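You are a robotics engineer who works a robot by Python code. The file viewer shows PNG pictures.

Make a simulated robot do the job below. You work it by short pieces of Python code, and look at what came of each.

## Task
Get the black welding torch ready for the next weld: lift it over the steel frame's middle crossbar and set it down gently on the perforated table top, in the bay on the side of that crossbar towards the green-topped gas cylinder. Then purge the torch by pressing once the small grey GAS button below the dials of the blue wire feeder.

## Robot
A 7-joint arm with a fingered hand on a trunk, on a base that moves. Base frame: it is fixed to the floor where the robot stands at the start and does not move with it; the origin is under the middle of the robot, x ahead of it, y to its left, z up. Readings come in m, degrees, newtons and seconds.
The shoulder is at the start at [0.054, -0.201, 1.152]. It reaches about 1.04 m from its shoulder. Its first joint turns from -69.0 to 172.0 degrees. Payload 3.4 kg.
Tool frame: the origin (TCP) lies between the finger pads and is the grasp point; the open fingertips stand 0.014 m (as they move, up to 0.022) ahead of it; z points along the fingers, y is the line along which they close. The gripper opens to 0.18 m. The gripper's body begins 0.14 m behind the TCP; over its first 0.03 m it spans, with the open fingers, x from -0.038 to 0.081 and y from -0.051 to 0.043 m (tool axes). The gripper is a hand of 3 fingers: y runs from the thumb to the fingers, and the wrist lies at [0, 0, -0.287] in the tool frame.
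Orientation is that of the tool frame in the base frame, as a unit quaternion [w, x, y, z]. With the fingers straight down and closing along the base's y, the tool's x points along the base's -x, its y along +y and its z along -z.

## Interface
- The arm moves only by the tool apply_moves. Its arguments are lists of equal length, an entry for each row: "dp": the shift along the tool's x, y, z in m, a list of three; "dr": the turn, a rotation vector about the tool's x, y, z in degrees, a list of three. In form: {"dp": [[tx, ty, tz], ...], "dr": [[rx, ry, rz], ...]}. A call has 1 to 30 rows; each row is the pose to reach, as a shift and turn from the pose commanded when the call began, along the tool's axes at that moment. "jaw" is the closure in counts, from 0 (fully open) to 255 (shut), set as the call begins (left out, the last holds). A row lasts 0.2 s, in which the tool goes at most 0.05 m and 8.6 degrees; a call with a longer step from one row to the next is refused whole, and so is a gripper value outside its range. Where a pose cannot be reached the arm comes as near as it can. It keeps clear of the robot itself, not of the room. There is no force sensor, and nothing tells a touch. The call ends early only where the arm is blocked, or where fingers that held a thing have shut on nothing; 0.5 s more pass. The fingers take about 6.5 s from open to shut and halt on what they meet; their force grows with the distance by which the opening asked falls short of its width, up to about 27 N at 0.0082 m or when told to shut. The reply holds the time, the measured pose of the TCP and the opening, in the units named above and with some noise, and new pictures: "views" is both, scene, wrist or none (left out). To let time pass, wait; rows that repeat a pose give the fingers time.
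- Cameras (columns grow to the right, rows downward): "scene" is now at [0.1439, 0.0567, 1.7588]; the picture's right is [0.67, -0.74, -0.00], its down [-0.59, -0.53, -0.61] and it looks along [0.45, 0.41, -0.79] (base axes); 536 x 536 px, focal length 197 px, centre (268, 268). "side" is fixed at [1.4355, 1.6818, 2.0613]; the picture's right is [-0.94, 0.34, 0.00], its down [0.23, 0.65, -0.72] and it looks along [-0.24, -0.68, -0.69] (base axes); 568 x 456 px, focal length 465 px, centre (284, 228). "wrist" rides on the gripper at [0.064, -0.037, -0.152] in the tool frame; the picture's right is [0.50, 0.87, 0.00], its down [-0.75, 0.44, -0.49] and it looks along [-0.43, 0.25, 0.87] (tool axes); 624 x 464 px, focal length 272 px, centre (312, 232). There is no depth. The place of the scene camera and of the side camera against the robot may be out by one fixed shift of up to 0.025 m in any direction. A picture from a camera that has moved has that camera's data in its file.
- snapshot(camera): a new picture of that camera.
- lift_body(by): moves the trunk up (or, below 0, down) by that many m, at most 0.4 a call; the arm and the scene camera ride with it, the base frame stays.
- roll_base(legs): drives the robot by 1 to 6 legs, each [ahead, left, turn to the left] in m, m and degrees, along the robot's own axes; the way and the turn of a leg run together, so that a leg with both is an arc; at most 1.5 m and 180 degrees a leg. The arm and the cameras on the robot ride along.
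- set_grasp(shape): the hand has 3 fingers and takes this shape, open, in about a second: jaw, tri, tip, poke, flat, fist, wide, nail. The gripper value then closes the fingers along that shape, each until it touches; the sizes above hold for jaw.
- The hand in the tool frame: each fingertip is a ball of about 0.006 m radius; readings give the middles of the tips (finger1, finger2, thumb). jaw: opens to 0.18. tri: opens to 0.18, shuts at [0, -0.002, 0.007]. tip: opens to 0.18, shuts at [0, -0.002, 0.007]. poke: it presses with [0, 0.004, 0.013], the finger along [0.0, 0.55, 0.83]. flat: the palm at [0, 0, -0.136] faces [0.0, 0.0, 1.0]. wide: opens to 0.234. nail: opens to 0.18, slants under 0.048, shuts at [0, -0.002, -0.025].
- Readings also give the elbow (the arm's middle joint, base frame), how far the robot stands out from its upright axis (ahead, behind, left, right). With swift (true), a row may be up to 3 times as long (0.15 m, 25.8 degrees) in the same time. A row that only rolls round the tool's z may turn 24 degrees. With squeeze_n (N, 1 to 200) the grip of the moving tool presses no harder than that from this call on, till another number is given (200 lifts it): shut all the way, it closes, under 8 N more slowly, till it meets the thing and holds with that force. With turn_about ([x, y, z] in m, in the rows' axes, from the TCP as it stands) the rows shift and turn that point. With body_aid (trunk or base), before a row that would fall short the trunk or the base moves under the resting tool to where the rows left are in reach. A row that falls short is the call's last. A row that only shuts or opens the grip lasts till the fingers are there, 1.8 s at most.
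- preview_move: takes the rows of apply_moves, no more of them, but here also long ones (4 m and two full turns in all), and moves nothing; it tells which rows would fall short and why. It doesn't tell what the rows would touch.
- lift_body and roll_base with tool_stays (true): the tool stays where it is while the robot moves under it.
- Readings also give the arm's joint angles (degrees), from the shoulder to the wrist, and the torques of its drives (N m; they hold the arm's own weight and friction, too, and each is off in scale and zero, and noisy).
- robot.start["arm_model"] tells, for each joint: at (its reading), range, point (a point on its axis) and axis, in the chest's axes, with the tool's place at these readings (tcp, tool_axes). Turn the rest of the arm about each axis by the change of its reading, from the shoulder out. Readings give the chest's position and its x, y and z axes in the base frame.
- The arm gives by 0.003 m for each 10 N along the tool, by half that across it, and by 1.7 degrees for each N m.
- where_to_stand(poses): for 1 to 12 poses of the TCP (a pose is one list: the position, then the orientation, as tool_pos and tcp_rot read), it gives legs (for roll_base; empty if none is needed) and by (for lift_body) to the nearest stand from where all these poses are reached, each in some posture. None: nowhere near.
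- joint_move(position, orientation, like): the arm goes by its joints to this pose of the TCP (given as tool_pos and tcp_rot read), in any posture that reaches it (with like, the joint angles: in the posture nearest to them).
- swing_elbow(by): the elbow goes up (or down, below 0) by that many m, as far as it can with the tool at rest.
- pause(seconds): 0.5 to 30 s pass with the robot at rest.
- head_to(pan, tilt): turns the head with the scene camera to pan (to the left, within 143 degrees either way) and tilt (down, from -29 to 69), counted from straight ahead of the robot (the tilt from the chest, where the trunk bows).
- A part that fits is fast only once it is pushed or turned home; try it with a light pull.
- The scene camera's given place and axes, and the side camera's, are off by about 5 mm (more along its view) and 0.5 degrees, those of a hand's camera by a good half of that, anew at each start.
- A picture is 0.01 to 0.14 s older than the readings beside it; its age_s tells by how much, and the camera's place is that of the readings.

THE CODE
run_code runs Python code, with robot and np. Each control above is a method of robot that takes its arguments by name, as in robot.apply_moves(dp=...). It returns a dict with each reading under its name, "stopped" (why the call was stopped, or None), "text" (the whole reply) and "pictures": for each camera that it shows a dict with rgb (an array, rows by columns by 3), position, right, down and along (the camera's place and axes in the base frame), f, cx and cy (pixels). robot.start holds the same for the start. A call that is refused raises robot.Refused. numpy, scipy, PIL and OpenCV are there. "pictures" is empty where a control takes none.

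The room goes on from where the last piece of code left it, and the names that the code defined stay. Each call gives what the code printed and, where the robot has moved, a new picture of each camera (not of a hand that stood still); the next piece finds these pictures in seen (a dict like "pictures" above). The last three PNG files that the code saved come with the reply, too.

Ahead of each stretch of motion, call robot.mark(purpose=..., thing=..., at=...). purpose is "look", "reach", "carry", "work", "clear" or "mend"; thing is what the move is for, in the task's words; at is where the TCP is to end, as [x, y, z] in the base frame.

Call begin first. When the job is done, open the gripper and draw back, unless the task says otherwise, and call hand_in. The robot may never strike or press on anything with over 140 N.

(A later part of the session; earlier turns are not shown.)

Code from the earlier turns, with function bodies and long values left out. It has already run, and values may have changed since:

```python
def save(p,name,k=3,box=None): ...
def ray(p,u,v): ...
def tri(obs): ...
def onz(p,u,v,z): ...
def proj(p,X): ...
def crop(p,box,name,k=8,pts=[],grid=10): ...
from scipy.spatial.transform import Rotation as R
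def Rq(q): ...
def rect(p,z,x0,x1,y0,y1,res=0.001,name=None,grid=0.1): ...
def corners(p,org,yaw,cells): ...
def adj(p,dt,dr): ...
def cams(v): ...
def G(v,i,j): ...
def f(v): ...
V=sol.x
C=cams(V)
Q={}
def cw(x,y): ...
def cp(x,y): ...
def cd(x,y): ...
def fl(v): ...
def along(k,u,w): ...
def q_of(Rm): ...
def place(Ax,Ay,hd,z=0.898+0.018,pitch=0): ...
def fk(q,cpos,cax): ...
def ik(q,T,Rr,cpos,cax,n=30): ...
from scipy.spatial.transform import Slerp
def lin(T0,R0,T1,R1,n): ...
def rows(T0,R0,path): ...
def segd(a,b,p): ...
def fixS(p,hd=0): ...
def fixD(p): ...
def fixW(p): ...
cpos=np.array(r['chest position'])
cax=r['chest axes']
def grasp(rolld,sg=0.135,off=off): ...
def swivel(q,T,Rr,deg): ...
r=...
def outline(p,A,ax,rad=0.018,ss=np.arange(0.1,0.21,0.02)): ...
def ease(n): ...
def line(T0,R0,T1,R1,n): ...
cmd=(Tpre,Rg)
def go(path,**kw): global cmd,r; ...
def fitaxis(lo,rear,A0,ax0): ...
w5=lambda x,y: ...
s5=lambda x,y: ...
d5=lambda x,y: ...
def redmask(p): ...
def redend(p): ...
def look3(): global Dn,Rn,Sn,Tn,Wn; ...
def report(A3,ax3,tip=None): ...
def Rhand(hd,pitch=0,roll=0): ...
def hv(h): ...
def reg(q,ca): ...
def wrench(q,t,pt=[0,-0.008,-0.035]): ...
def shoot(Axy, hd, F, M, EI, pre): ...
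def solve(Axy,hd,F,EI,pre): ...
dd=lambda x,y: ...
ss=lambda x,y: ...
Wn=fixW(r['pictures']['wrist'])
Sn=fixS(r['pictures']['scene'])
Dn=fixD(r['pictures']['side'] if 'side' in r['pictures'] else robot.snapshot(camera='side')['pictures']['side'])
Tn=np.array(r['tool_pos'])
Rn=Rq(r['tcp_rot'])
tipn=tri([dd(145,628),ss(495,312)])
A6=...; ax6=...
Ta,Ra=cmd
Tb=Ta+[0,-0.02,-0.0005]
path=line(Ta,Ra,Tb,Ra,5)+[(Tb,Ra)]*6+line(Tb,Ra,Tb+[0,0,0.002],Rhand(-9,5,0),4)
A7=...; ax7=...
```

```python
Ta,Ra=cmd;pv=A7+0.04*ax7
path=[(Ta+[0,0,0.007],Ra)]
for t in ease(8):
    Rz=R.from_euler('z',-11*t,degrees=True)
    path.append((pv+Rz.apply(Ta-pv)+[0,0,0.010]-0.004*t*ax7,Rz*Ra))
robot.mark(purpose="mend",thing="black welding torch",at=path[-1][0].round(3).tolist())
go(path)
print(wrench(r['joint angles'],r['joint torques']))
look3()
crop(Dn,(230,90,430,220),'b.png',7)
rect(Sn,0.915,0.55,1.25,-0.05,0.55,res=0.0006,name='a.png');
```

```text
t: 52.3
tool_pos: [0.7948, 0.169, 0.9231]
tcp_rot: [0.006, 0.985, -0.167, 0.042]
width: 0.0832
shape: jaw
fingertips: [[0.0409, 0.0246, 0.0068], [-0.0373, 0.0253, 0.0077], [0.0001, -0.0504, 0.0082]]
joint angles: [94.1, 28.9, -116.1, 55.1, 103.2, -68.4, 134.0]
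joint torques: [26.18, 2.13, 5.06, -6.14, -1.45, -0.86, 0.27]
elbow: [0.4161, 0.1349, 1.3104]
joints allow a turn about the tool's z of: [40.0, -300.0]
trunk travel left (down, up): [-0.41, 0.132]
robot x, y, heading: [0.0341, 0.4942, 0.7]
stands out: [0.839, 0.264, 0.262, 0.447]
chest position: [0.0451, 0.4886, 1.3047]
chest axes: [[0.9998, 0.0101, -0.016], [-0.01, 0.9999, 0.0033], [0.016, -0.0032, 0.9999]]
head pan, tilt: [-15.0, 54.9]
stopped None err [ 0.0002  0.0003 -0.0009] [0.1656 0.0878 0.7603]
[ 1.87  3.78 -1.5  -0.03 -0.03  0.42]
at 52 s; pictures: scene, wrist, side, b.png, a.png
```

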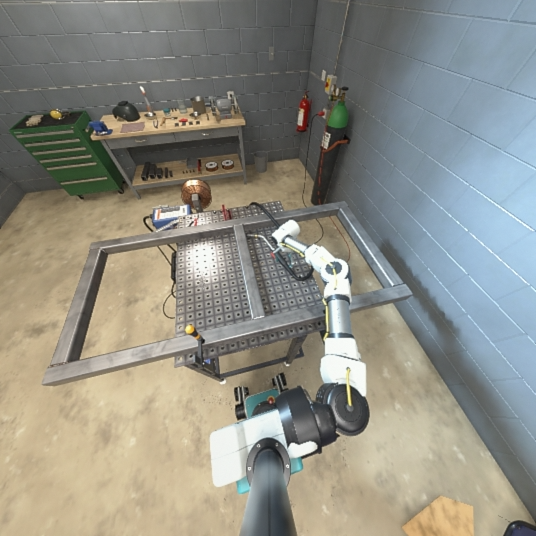

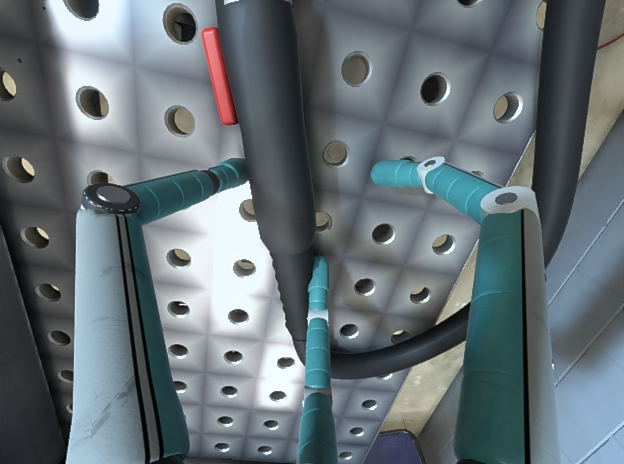

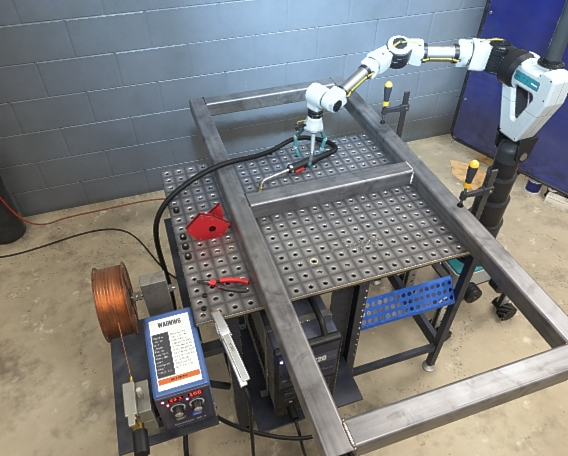

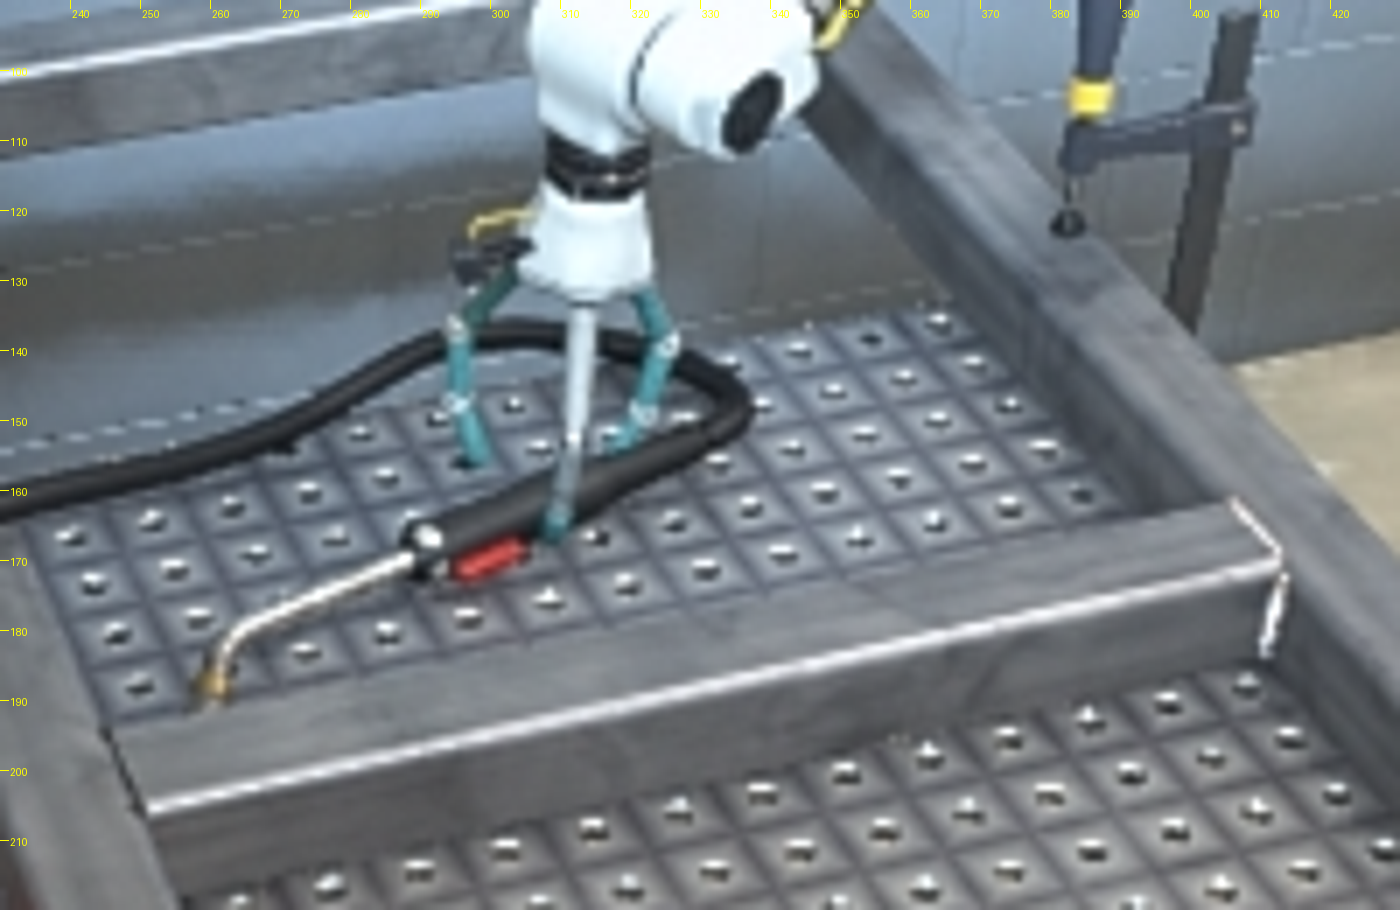

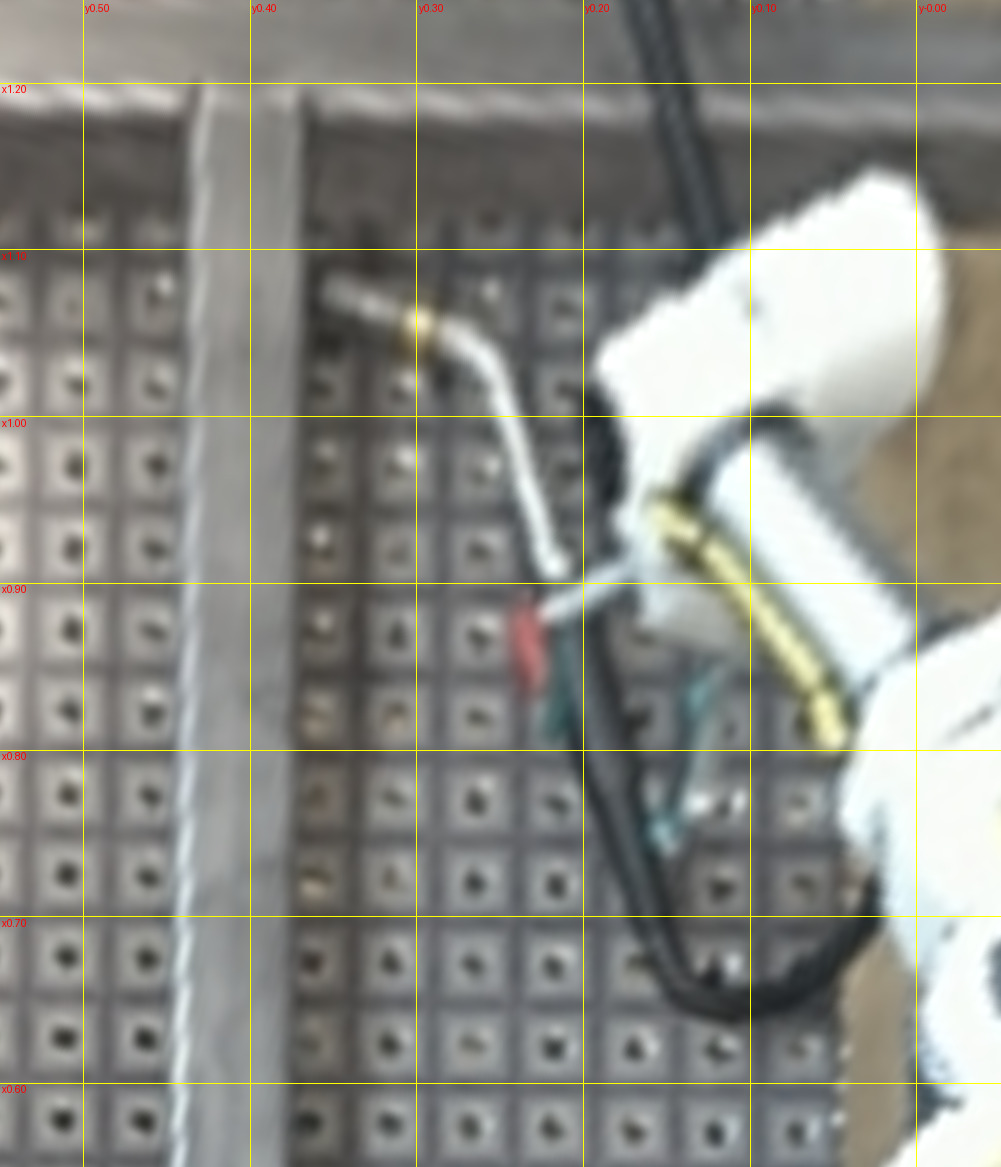

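```python
S13=Sn
Ta,Ra=cmd;pv=Tn+Rn.apply(r['fingertips'][1])
path=[]
for t in ease(6):
    Rz=R.from_euler('z',-7*t,degrees=True)
    path.append((pv+Rz.apply(Ta-pv)+np.array([0.004,-0.003,0])*t,Rz*Ra))
robot.mark(purpose="mend",thing="black welding torch",at=path[-1][0].round(3).tolist())
go(path)
print(wrench(r['joint angles'],r['joint torques']))
look3()
crop(Dn,(230,90,430,220),'b.png',7)
_=rect(Sn,0.915,0.55,1.25,-0.05,0.55,res=0.0006,name='a.png')
```

```text
t: 54.2
tool_pos: [0.7996, 0.161, 0.9239]
tcp_rot: [0.01, 0.974, -0.222, 0.041]
width: 0.0827
shape: jaw
fingertips: [[0.0409, 0.0246, 0.0068], [-0.0427, 0.0249, 0.0079], [-0.0005, -0.0469, 0.0067]]
joint angles: [94.0, 27.3, -117.3, 51.4, 104.9, -68.7, 138.0]
joint torques: [26.68, -0.01, 5.54, -5.2, -0.63, -0.53, 0.63]
elbow: [0.4188, 0.1427, 1.311]
joints allow a turn about the tool's z of: [40.0, -310.0]
trunk travel left (down, up): [-0.41, 0.132]
robot x, y, heading: [0.0341, 0.4941, 0.7]
stands out: [0.847, 0.264, 0.261, 0.438]
chest position: [0.0442, 0.4879, 1.3035]
chest axes: [[0.9998, 0.0101, -0.0164], [-0.01, 0.9999, 0.004], [0.0164, -0.0039, 0.9999]]
head pan, tilt: [-15.0, 54.9]
stopped None err [-0.0001  0.0006 -0.0001] [0.0066 0.1781 1.3171]
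[ 2.09  0.1  -1.53 -0.01 -0.    0.79]
at 54 s; pictures: scene, wrist, side, b.png, a.png
```

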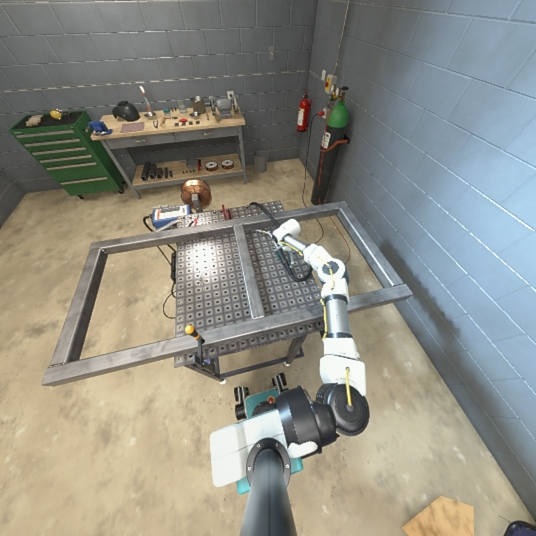

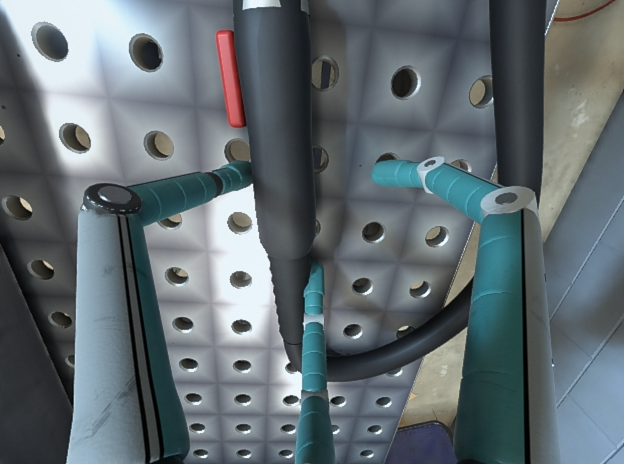

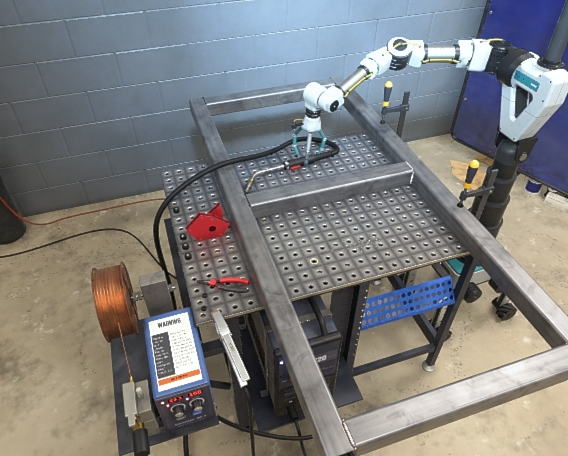

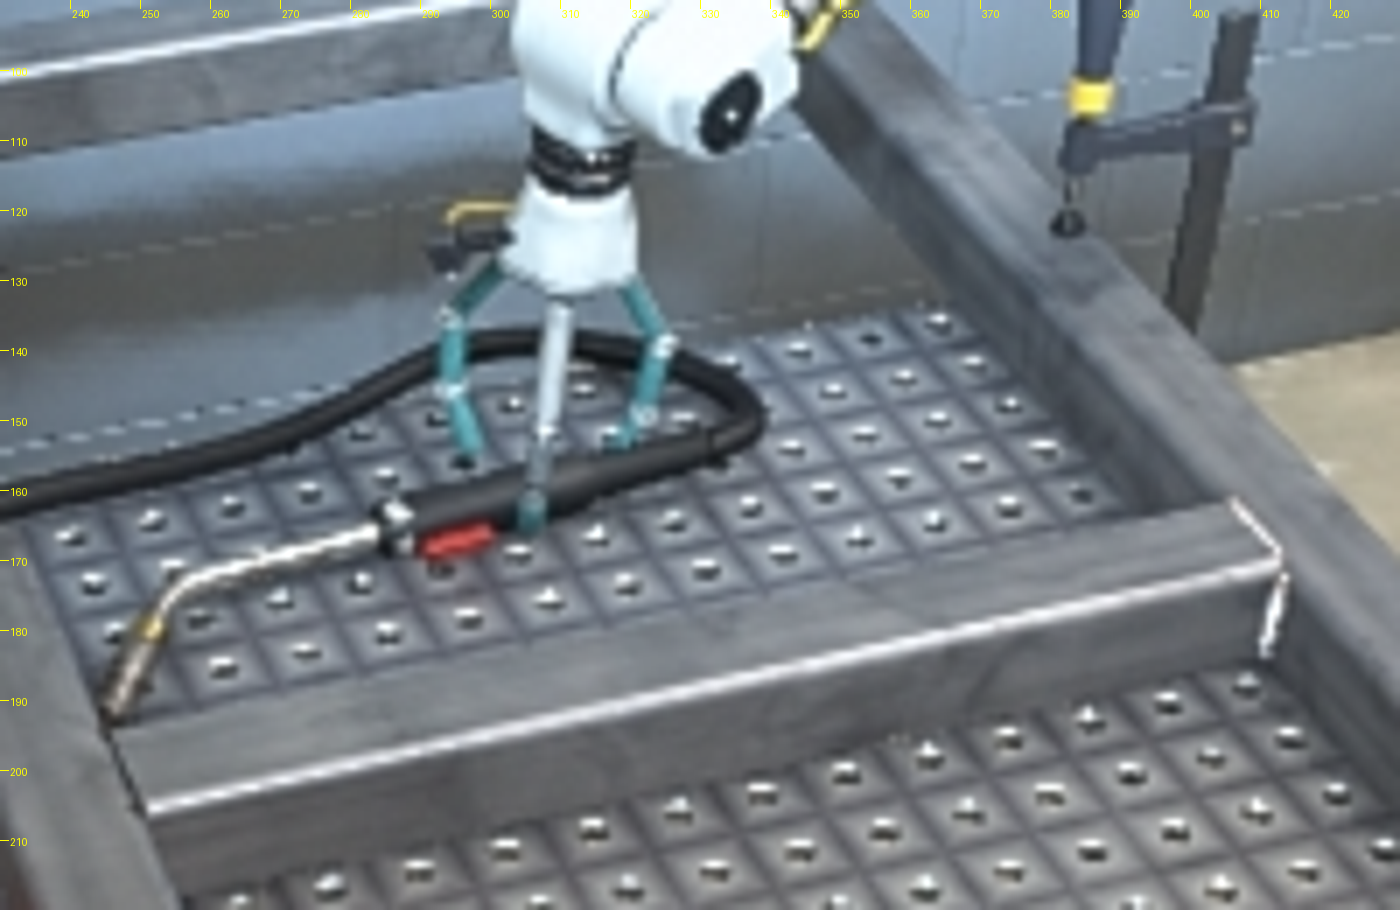

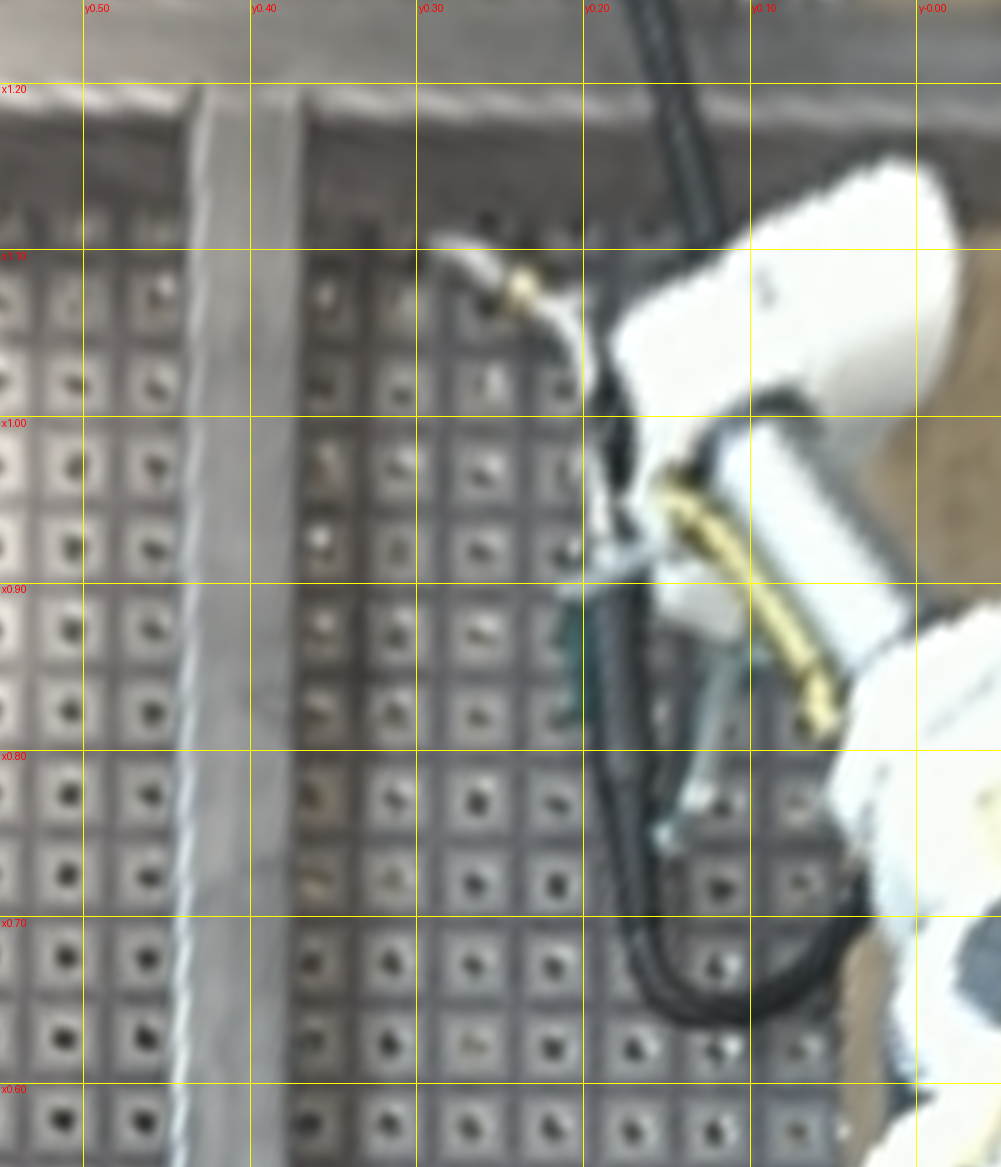

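```python
Ta,Ra=cmd;pv=Tn+Rn.apply((np.array(r['fingertips'][1])+r['fingertips'][2])/2)
path=[]
for t in np.arange(1,6)/5:
    Rz=R.from_euler('z',18*t,degrees=True)
    path.append((pv+Rz.apply(Ta-pv),Rz*Ra))
Tb,Rb=path[-1]
Tend=np.array([0.52,0.30,1.27]);Rend=Rhand(15,25,0)
c1=Tb+[0,0,0.2];c2=Tend+[0.1,-0.04,-0.02]
sl=Slerp([0,1],R.concatenate([Rb,Rend]))
for t in ease(17):
    path.append(((1-t)**3*Tb+3*t*(1-t)**2*c1+3*t*t*(1-t)*c2+t**3*Tend,sl(min(1,t**1.3))))
q=np.array(r['joint angles']);dmin=9
for T_,R_ in path[::2]:
    q,e,P=ik(q,T_,R_,cpos,cax);dmin=min(dmin,segd(P[1],P[3],Q['knob']),segd(P[3],P[5],Q['knob']),segd(P[5],T_,Q['knob']))
print(q,e,dmin,np.linalg.norm(np.diff([p[0] for p in path],axis=0),axis=1).max())
pv_=robot.preview_move(**rows(*cmd,path))['text'];print(pv_)
if dmin>0.13 and pv_.startswith('every'):
    robot.mark(purpose="clear",thing="black welding torch",at=Tend.tolist())
    go(path,jaw=105)
    look3()
    crop(Dn,(230,90,430,220),'b.png',7)
    _=rect(Sn,0.915,0.55,1.25,-0.05,0.55,res=0.0006,name='a.png')
```

```text
[ 141.102    61.001  -108.5     131.9885  105.1535  -80.35    145.9307] 1.2795143940136559e-05 0.15836728433131742 0.03898610800984848
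every row is in reach
fingertips at the last pose, as now bent (base frame): [[0.565, 0.287, 1.281], [0.492, 0.267, 1.245], [0.511, 0.346, 1.264]]
t: 59.6
tool_pos: [0.5193, 0.2985, 1.2722]
tcp_rot: [-0.029, 0.969, 0.126, 0.211]
width: 0.1063
shape: jaw
fingertips: [[0.0514, 0.03, 0.0065], [-0.0519, 0.0291, 0.0069], [-0.0006, -0.059, 0.0079]]
joint angles: [140.6, 61.4, -105.4, 134.1, 105.9, -81.6, 147.4]
joint torques: [11.49, -8.31, 7.02, -5.87, -1.14, 0.15, -0.14]
elbow: [0.2077, -0.031, 1.4627]
joints allow a turn about the tool's z of: [20.0, -320.0]
trunk travel left (down, up): [-0.41, 0.132]
robot x, y, heading: [0.034, 0.4941, 0.7]
stands out: [0.548, 0.267, 0.261, 0.603]
chest position: [0.0422, 0.4869, 1.3034]
chest axes: [[0.9999, 0.01, -0.0139], [-0.01, 0.9999, 0.0048], [0.014, -0.0046, 0.9999]]
head pan, tilt: [-15.0, 54.9]
stopped None err [-0.0007 -0.0015  0.0022] [ 0.0625  0.4395 -0.1442]
at 60 s; pictures: scene, wrist, side, b.png, a.png
```

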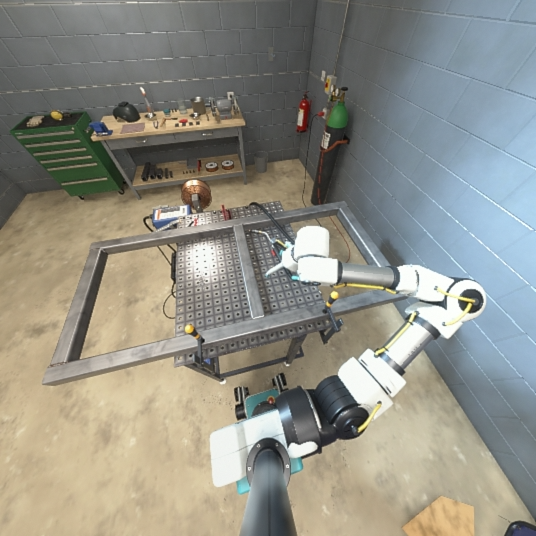

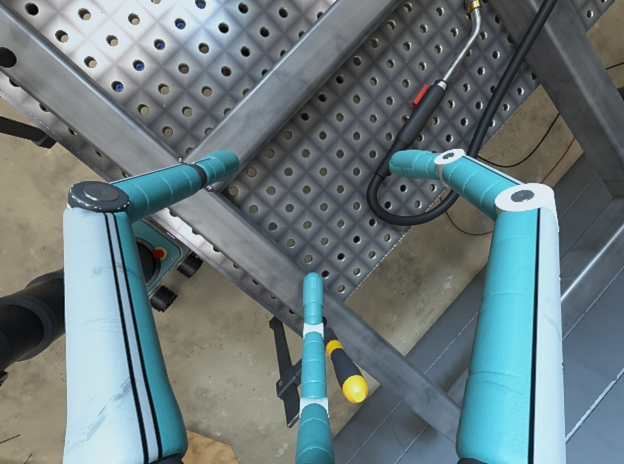

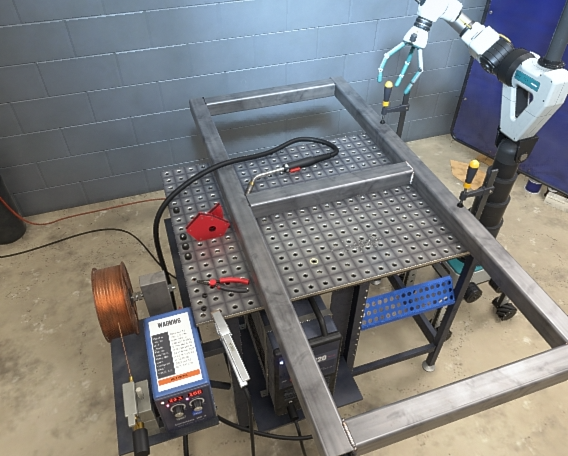

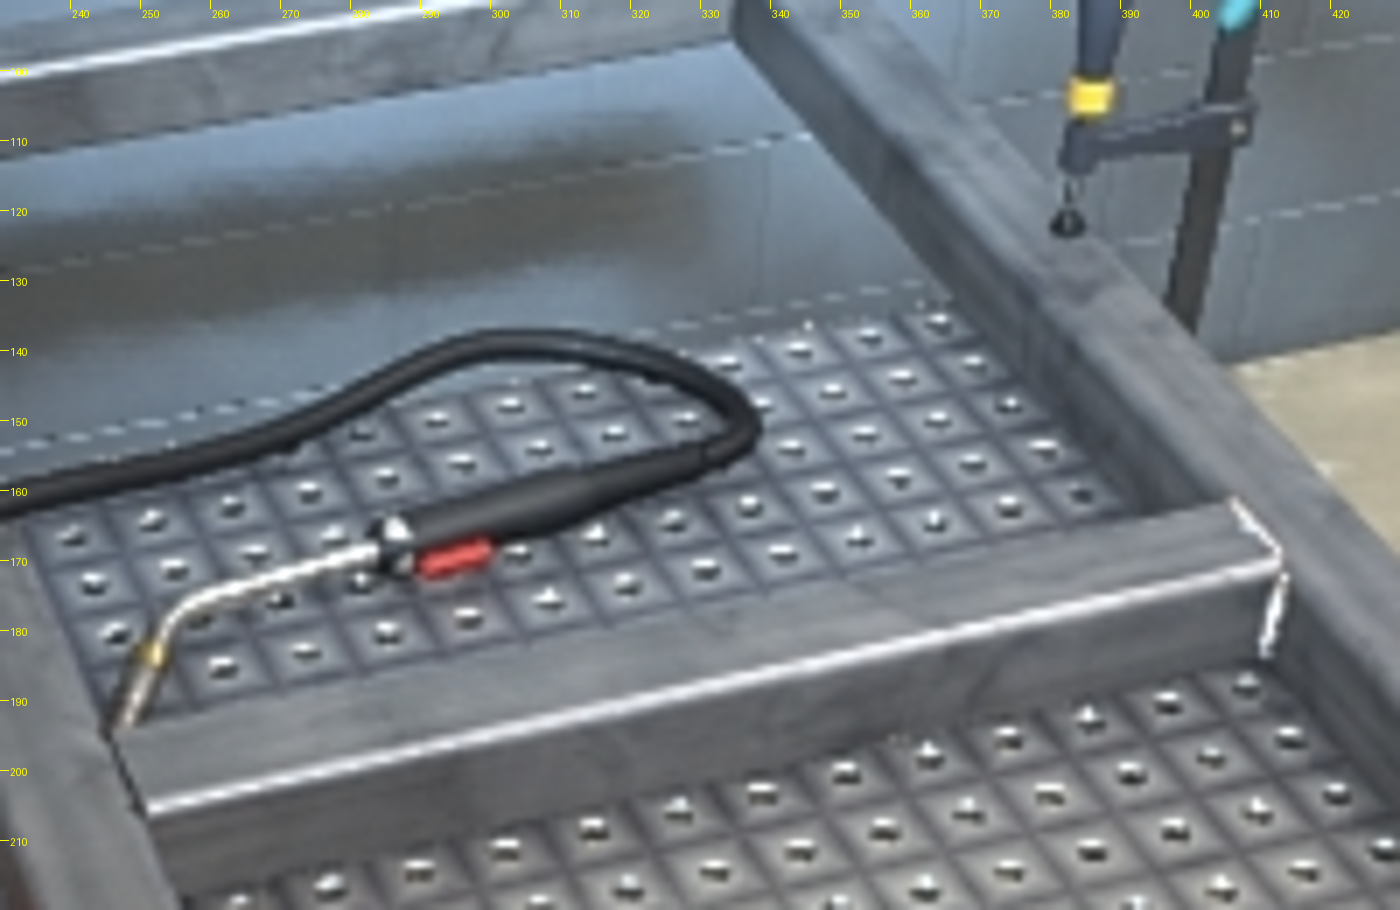

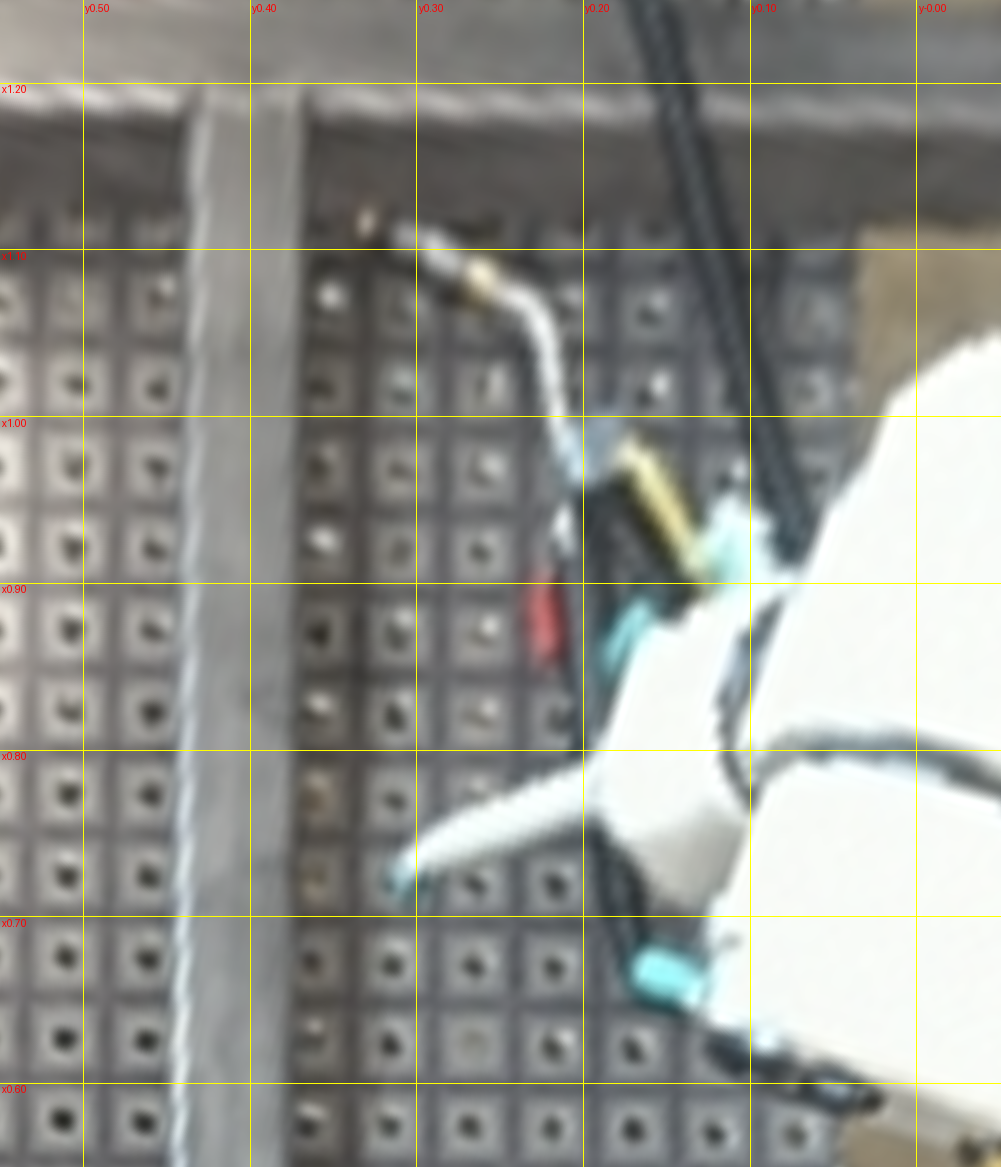

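```python
D15=Dn;S15=Sn
_=rect(Sn,0.0,-0.8,2.6,0.3,2.8,res=0.003,name='a.png',grid=0.25)
_=rect(C['S'],0.0,-0.8,2.6,0.3,2.8,res=0.003,name='b.png',grid=0.25)
def ony(p,u,v,y):
    o,d=ray(p,u,v);return (o+d*(y-o[1])/d[1]).round(4)
print('gas',ony(C['D'],181,417.8,1.018),'inch',ony(C['D'],197.3,413.2,1.02),'knob base',ony(C['D'],178,409,1.012))
```

```text
gas [1.5217 1.018  0.7495] inch [1.4749 1.02   0.7488] knob base [1.5225 1.012  0.793 ]
at 60 s; pictures: a.png, b.png
```

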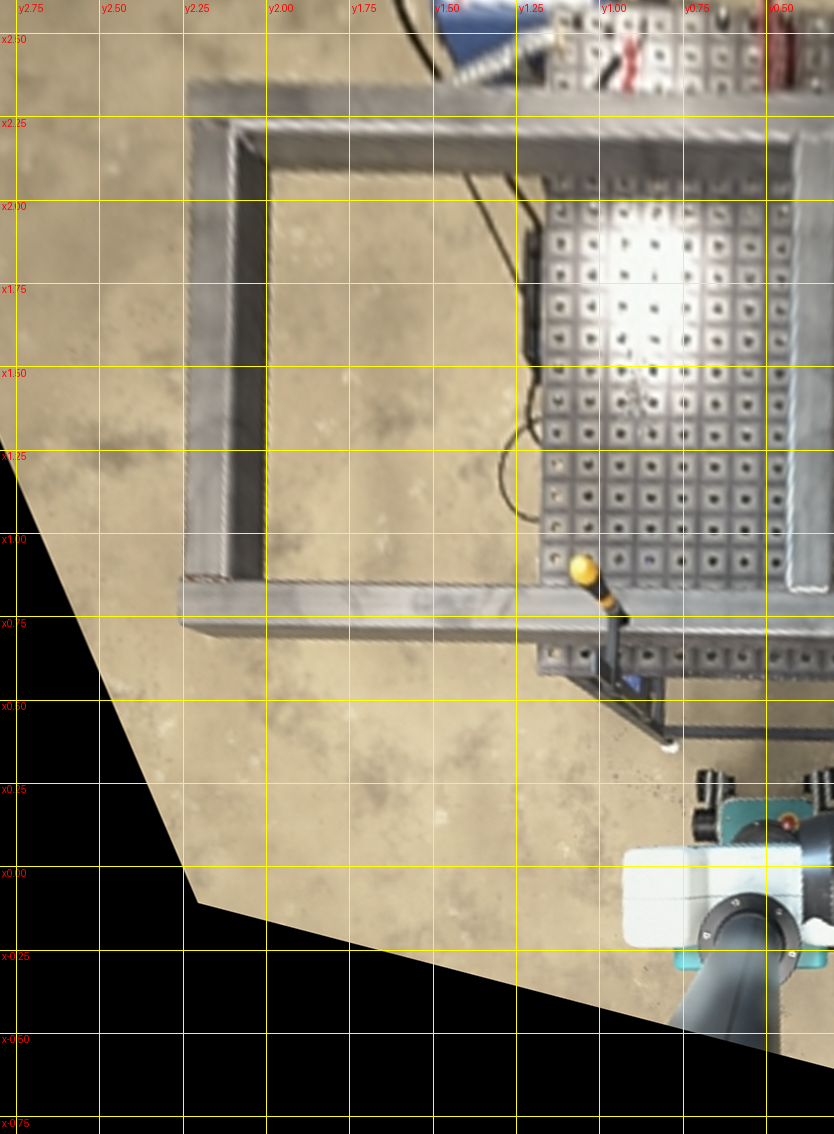

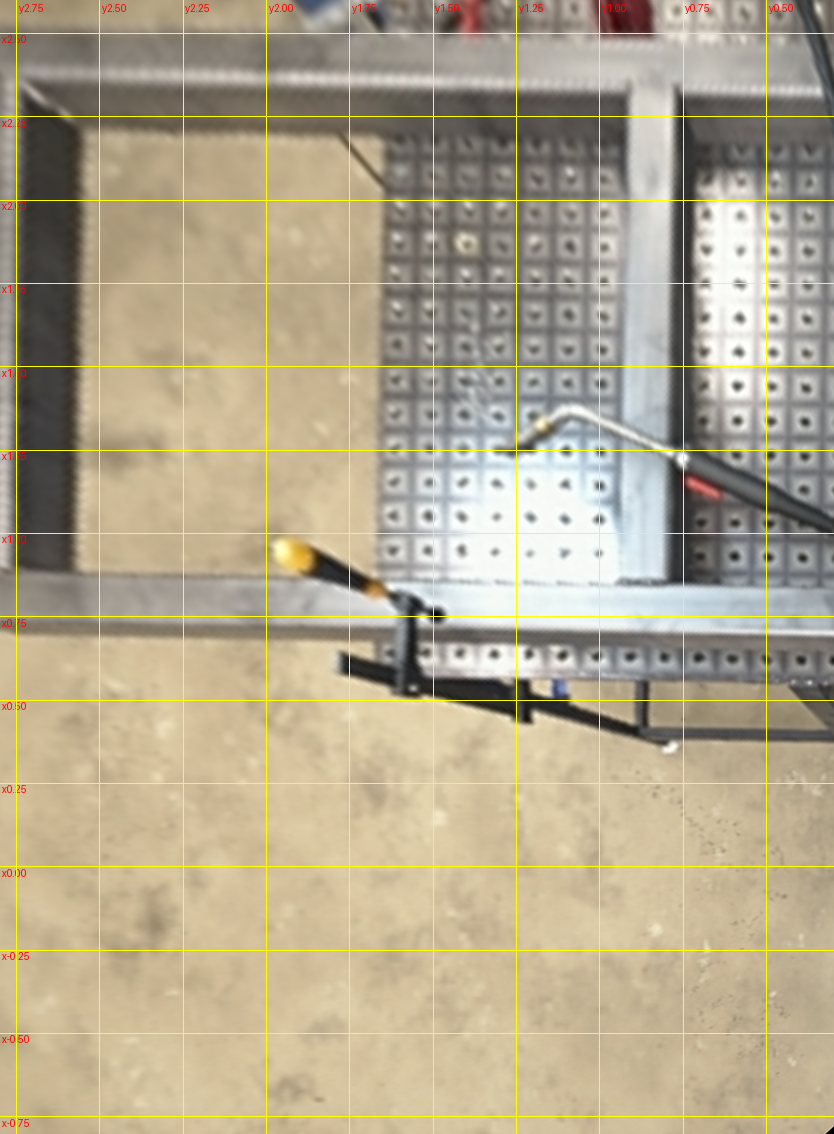

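```python
robot.mark(purpose="reach",thing="GAS button of the blue wire feeder",at=[1.522,1.03,0.755])
r=robot.roll_base(legs=[[-0.015,0.73,0],[0,0.817,-90.7],[0,1.19,0]])
print(r['text'],r['stopped'])
look3()
save(Sn,'a.png',3)
```

```text
t: 73.3
tool_pos: [1.5424, 1.2255, 1.2702]
tcp_rot: [0.135, 0.764, -0.607, 0.17]
width: 0.1063
shape: jaw
fingertips: [[0.0514, 0.03, 0.0065], [-0.0519, 0.0291, 0.0069], [-0.0006, -0.059, 0.0079]]
joint angles: [140.6, 62.0, -105.4, 134.5, 105.4, -81.4, 147.3]
joint torques: [11.68, -8.92, 6.82, -6.06, -1.2, 0.13, -0.18]
elbow: [1.2227, 1.5491, 1.4601]
trunk travel left (down, up): [-0.41, 0.132]
robot x, y, heading: [1.7466, 1.7055, -91.3]
stands out: [0.548, 0.277, 0.269, 0.601]
chest position: [1.7473, 1.6985, 1.3032]
chest axes: [[-0.0213, -0.9997, -0.0139], [0.9998, -0.0213, 0.002], [-0.0023, -0.0139, 0.9999]]
head pan, tilt: [-15.0, 54.9]
cut short: leg 2 None
at 73 s; pictures: scene, wrist, side, a.png
```

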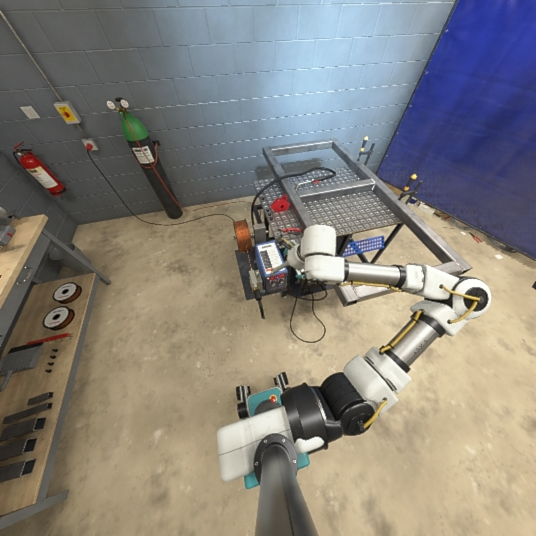

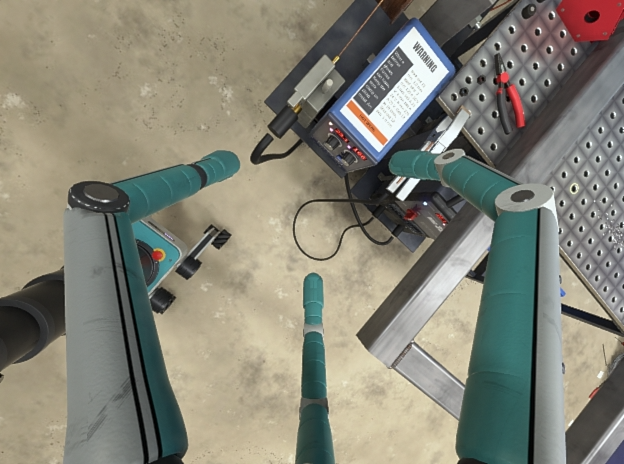

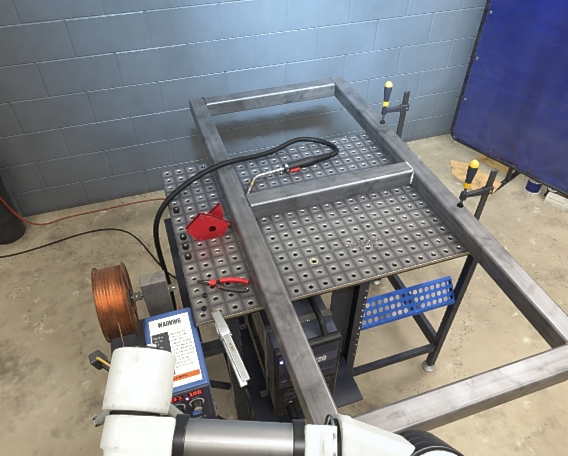

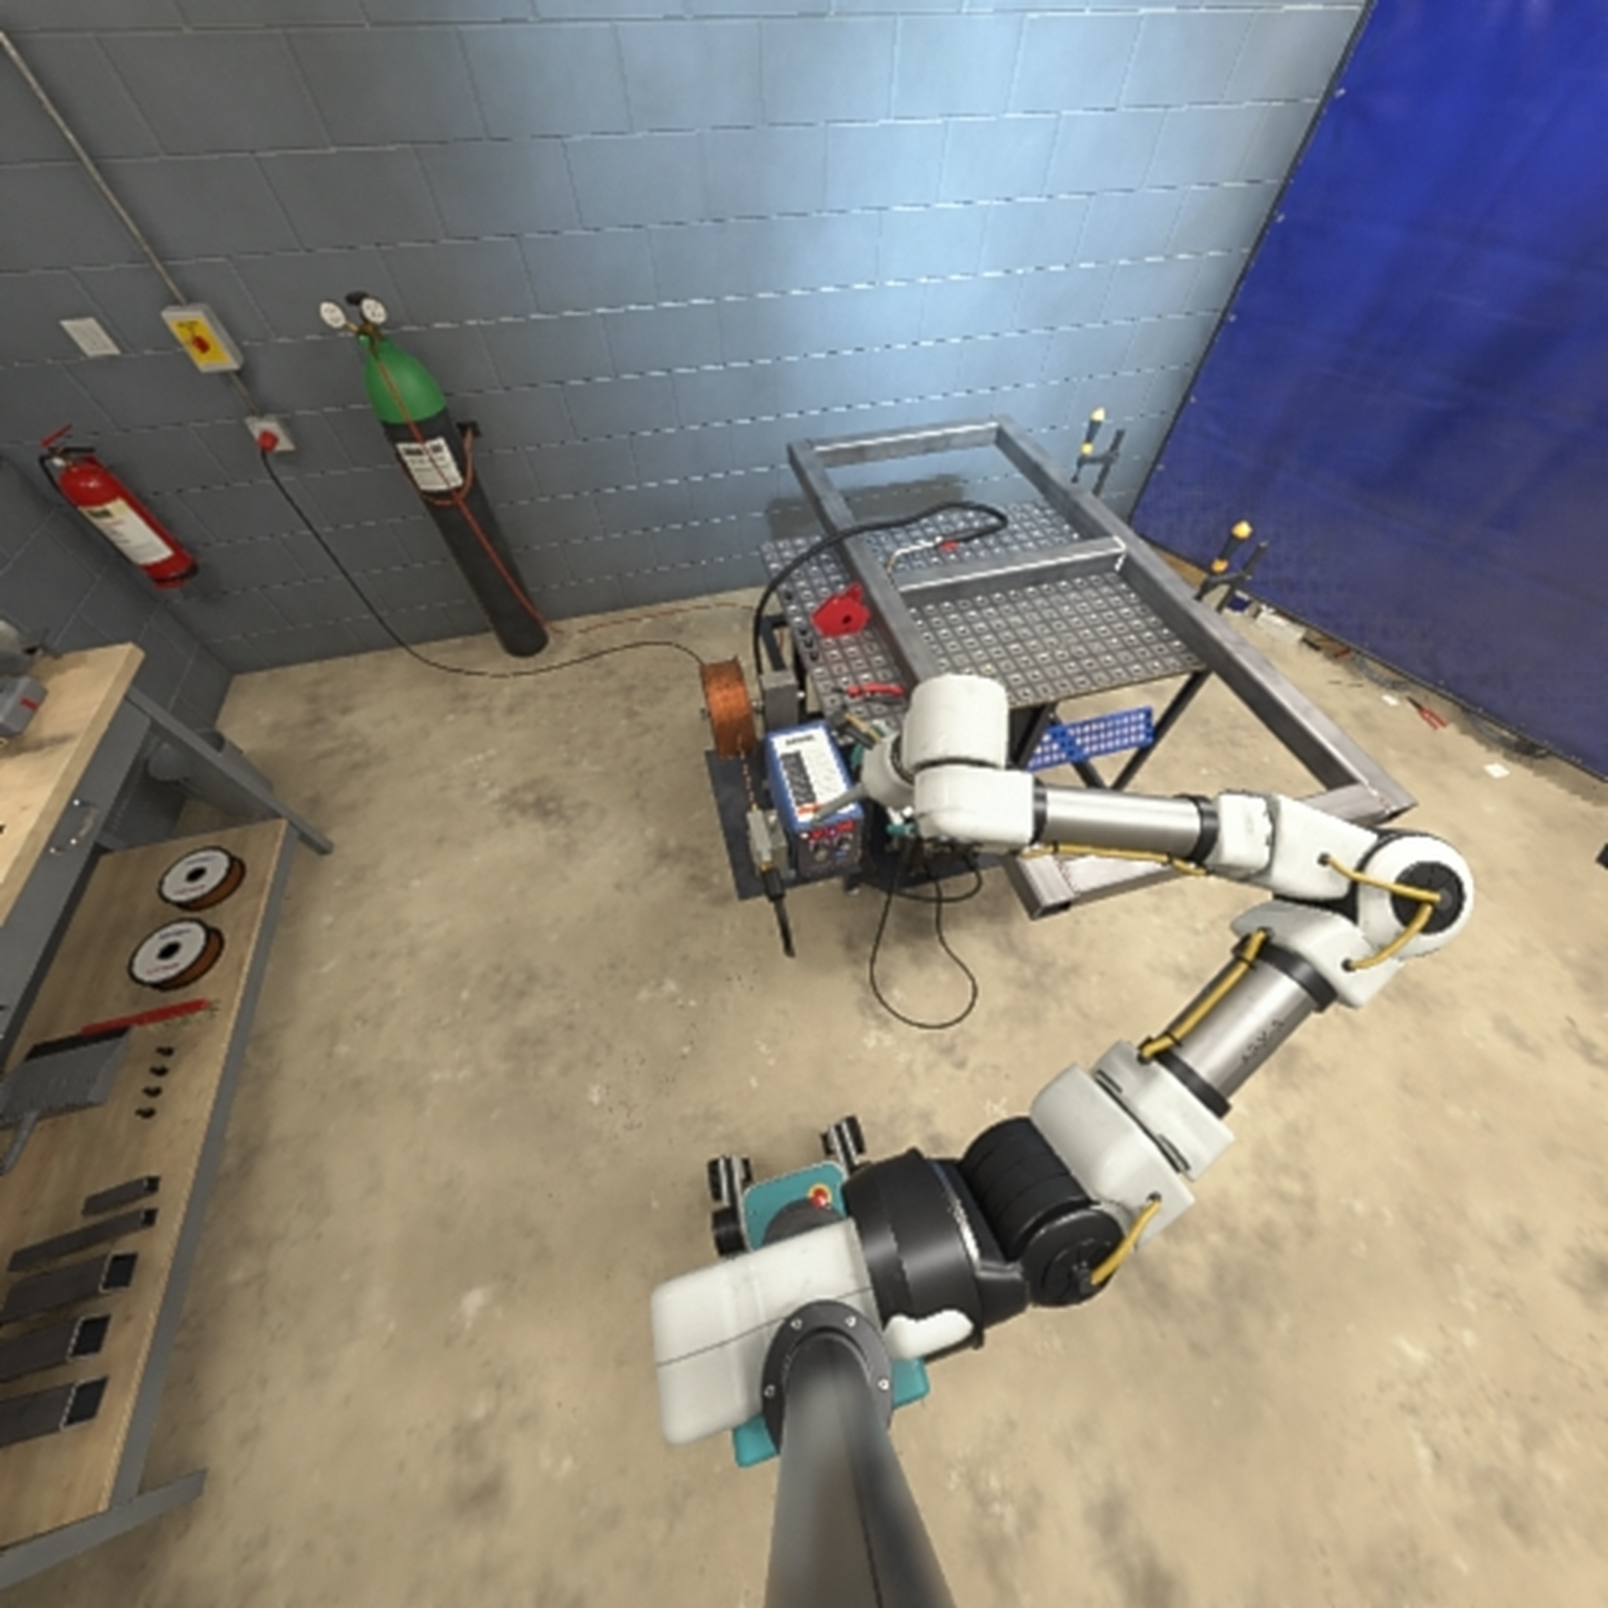

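```python
robot.mark(purpose="reach",thing="GAS button of the blue wire feeder",at=[1.522,1.03,0.755])
r=robot.set_grasp(shape='poke');print(r['text'])
cpos=np.array(r['chest position']);cax=r['chest axes']
look3();W16=Wn
crop(Wn,(270,10,560,200),'a.png',5,[G(V,i,j) for i in range(17,21) for j in range(10,16)]+[[1.5217,1.018,0.7495],[1.4244,1.0152,0.8855],[1.5718,1.0098,0.8889]])
```

```text
t: 74.9
tool_pos: [1.5415, 1.2269, 1.2714]
tcp_rot: [0.135, 0.764, -0.607, 0.17]
width: 0.0
shape: poke
fingertips: [[0.0116, 0.0081, -0.044], [-0.0121, 0.007, -0.0403], [-0.0001, 0.002, 0.0072]]
joint angles: [140.6, 61.5, -105.4, 134.5, 105.4, -81.4, 147.7]
joint torques: [11.78, -8.62, 6.92, -6.08, -1.26, 0.17, -0.17]
elbow: [1.2222, 1.5488, 1.4631]
trunk travel left (down, up): [-0.41, 0.132]
robot x, y, heading: [1.7462, 1.7055, -91.3]
stands out: [0.532, 0.276, 0.269, 0.604]
chest position: [1.7436, 1.698, 1.3031]
chest axes: [[-0.0213, -0.9997, -0.0139], [0.9998, -0.0214, 0.0048], [-0.0051, -0.0138, 0.9999]]
head pan, tilt: [-15.0, 54.9]
at 75 s; pictures: scene, wrist, side, a.png
```

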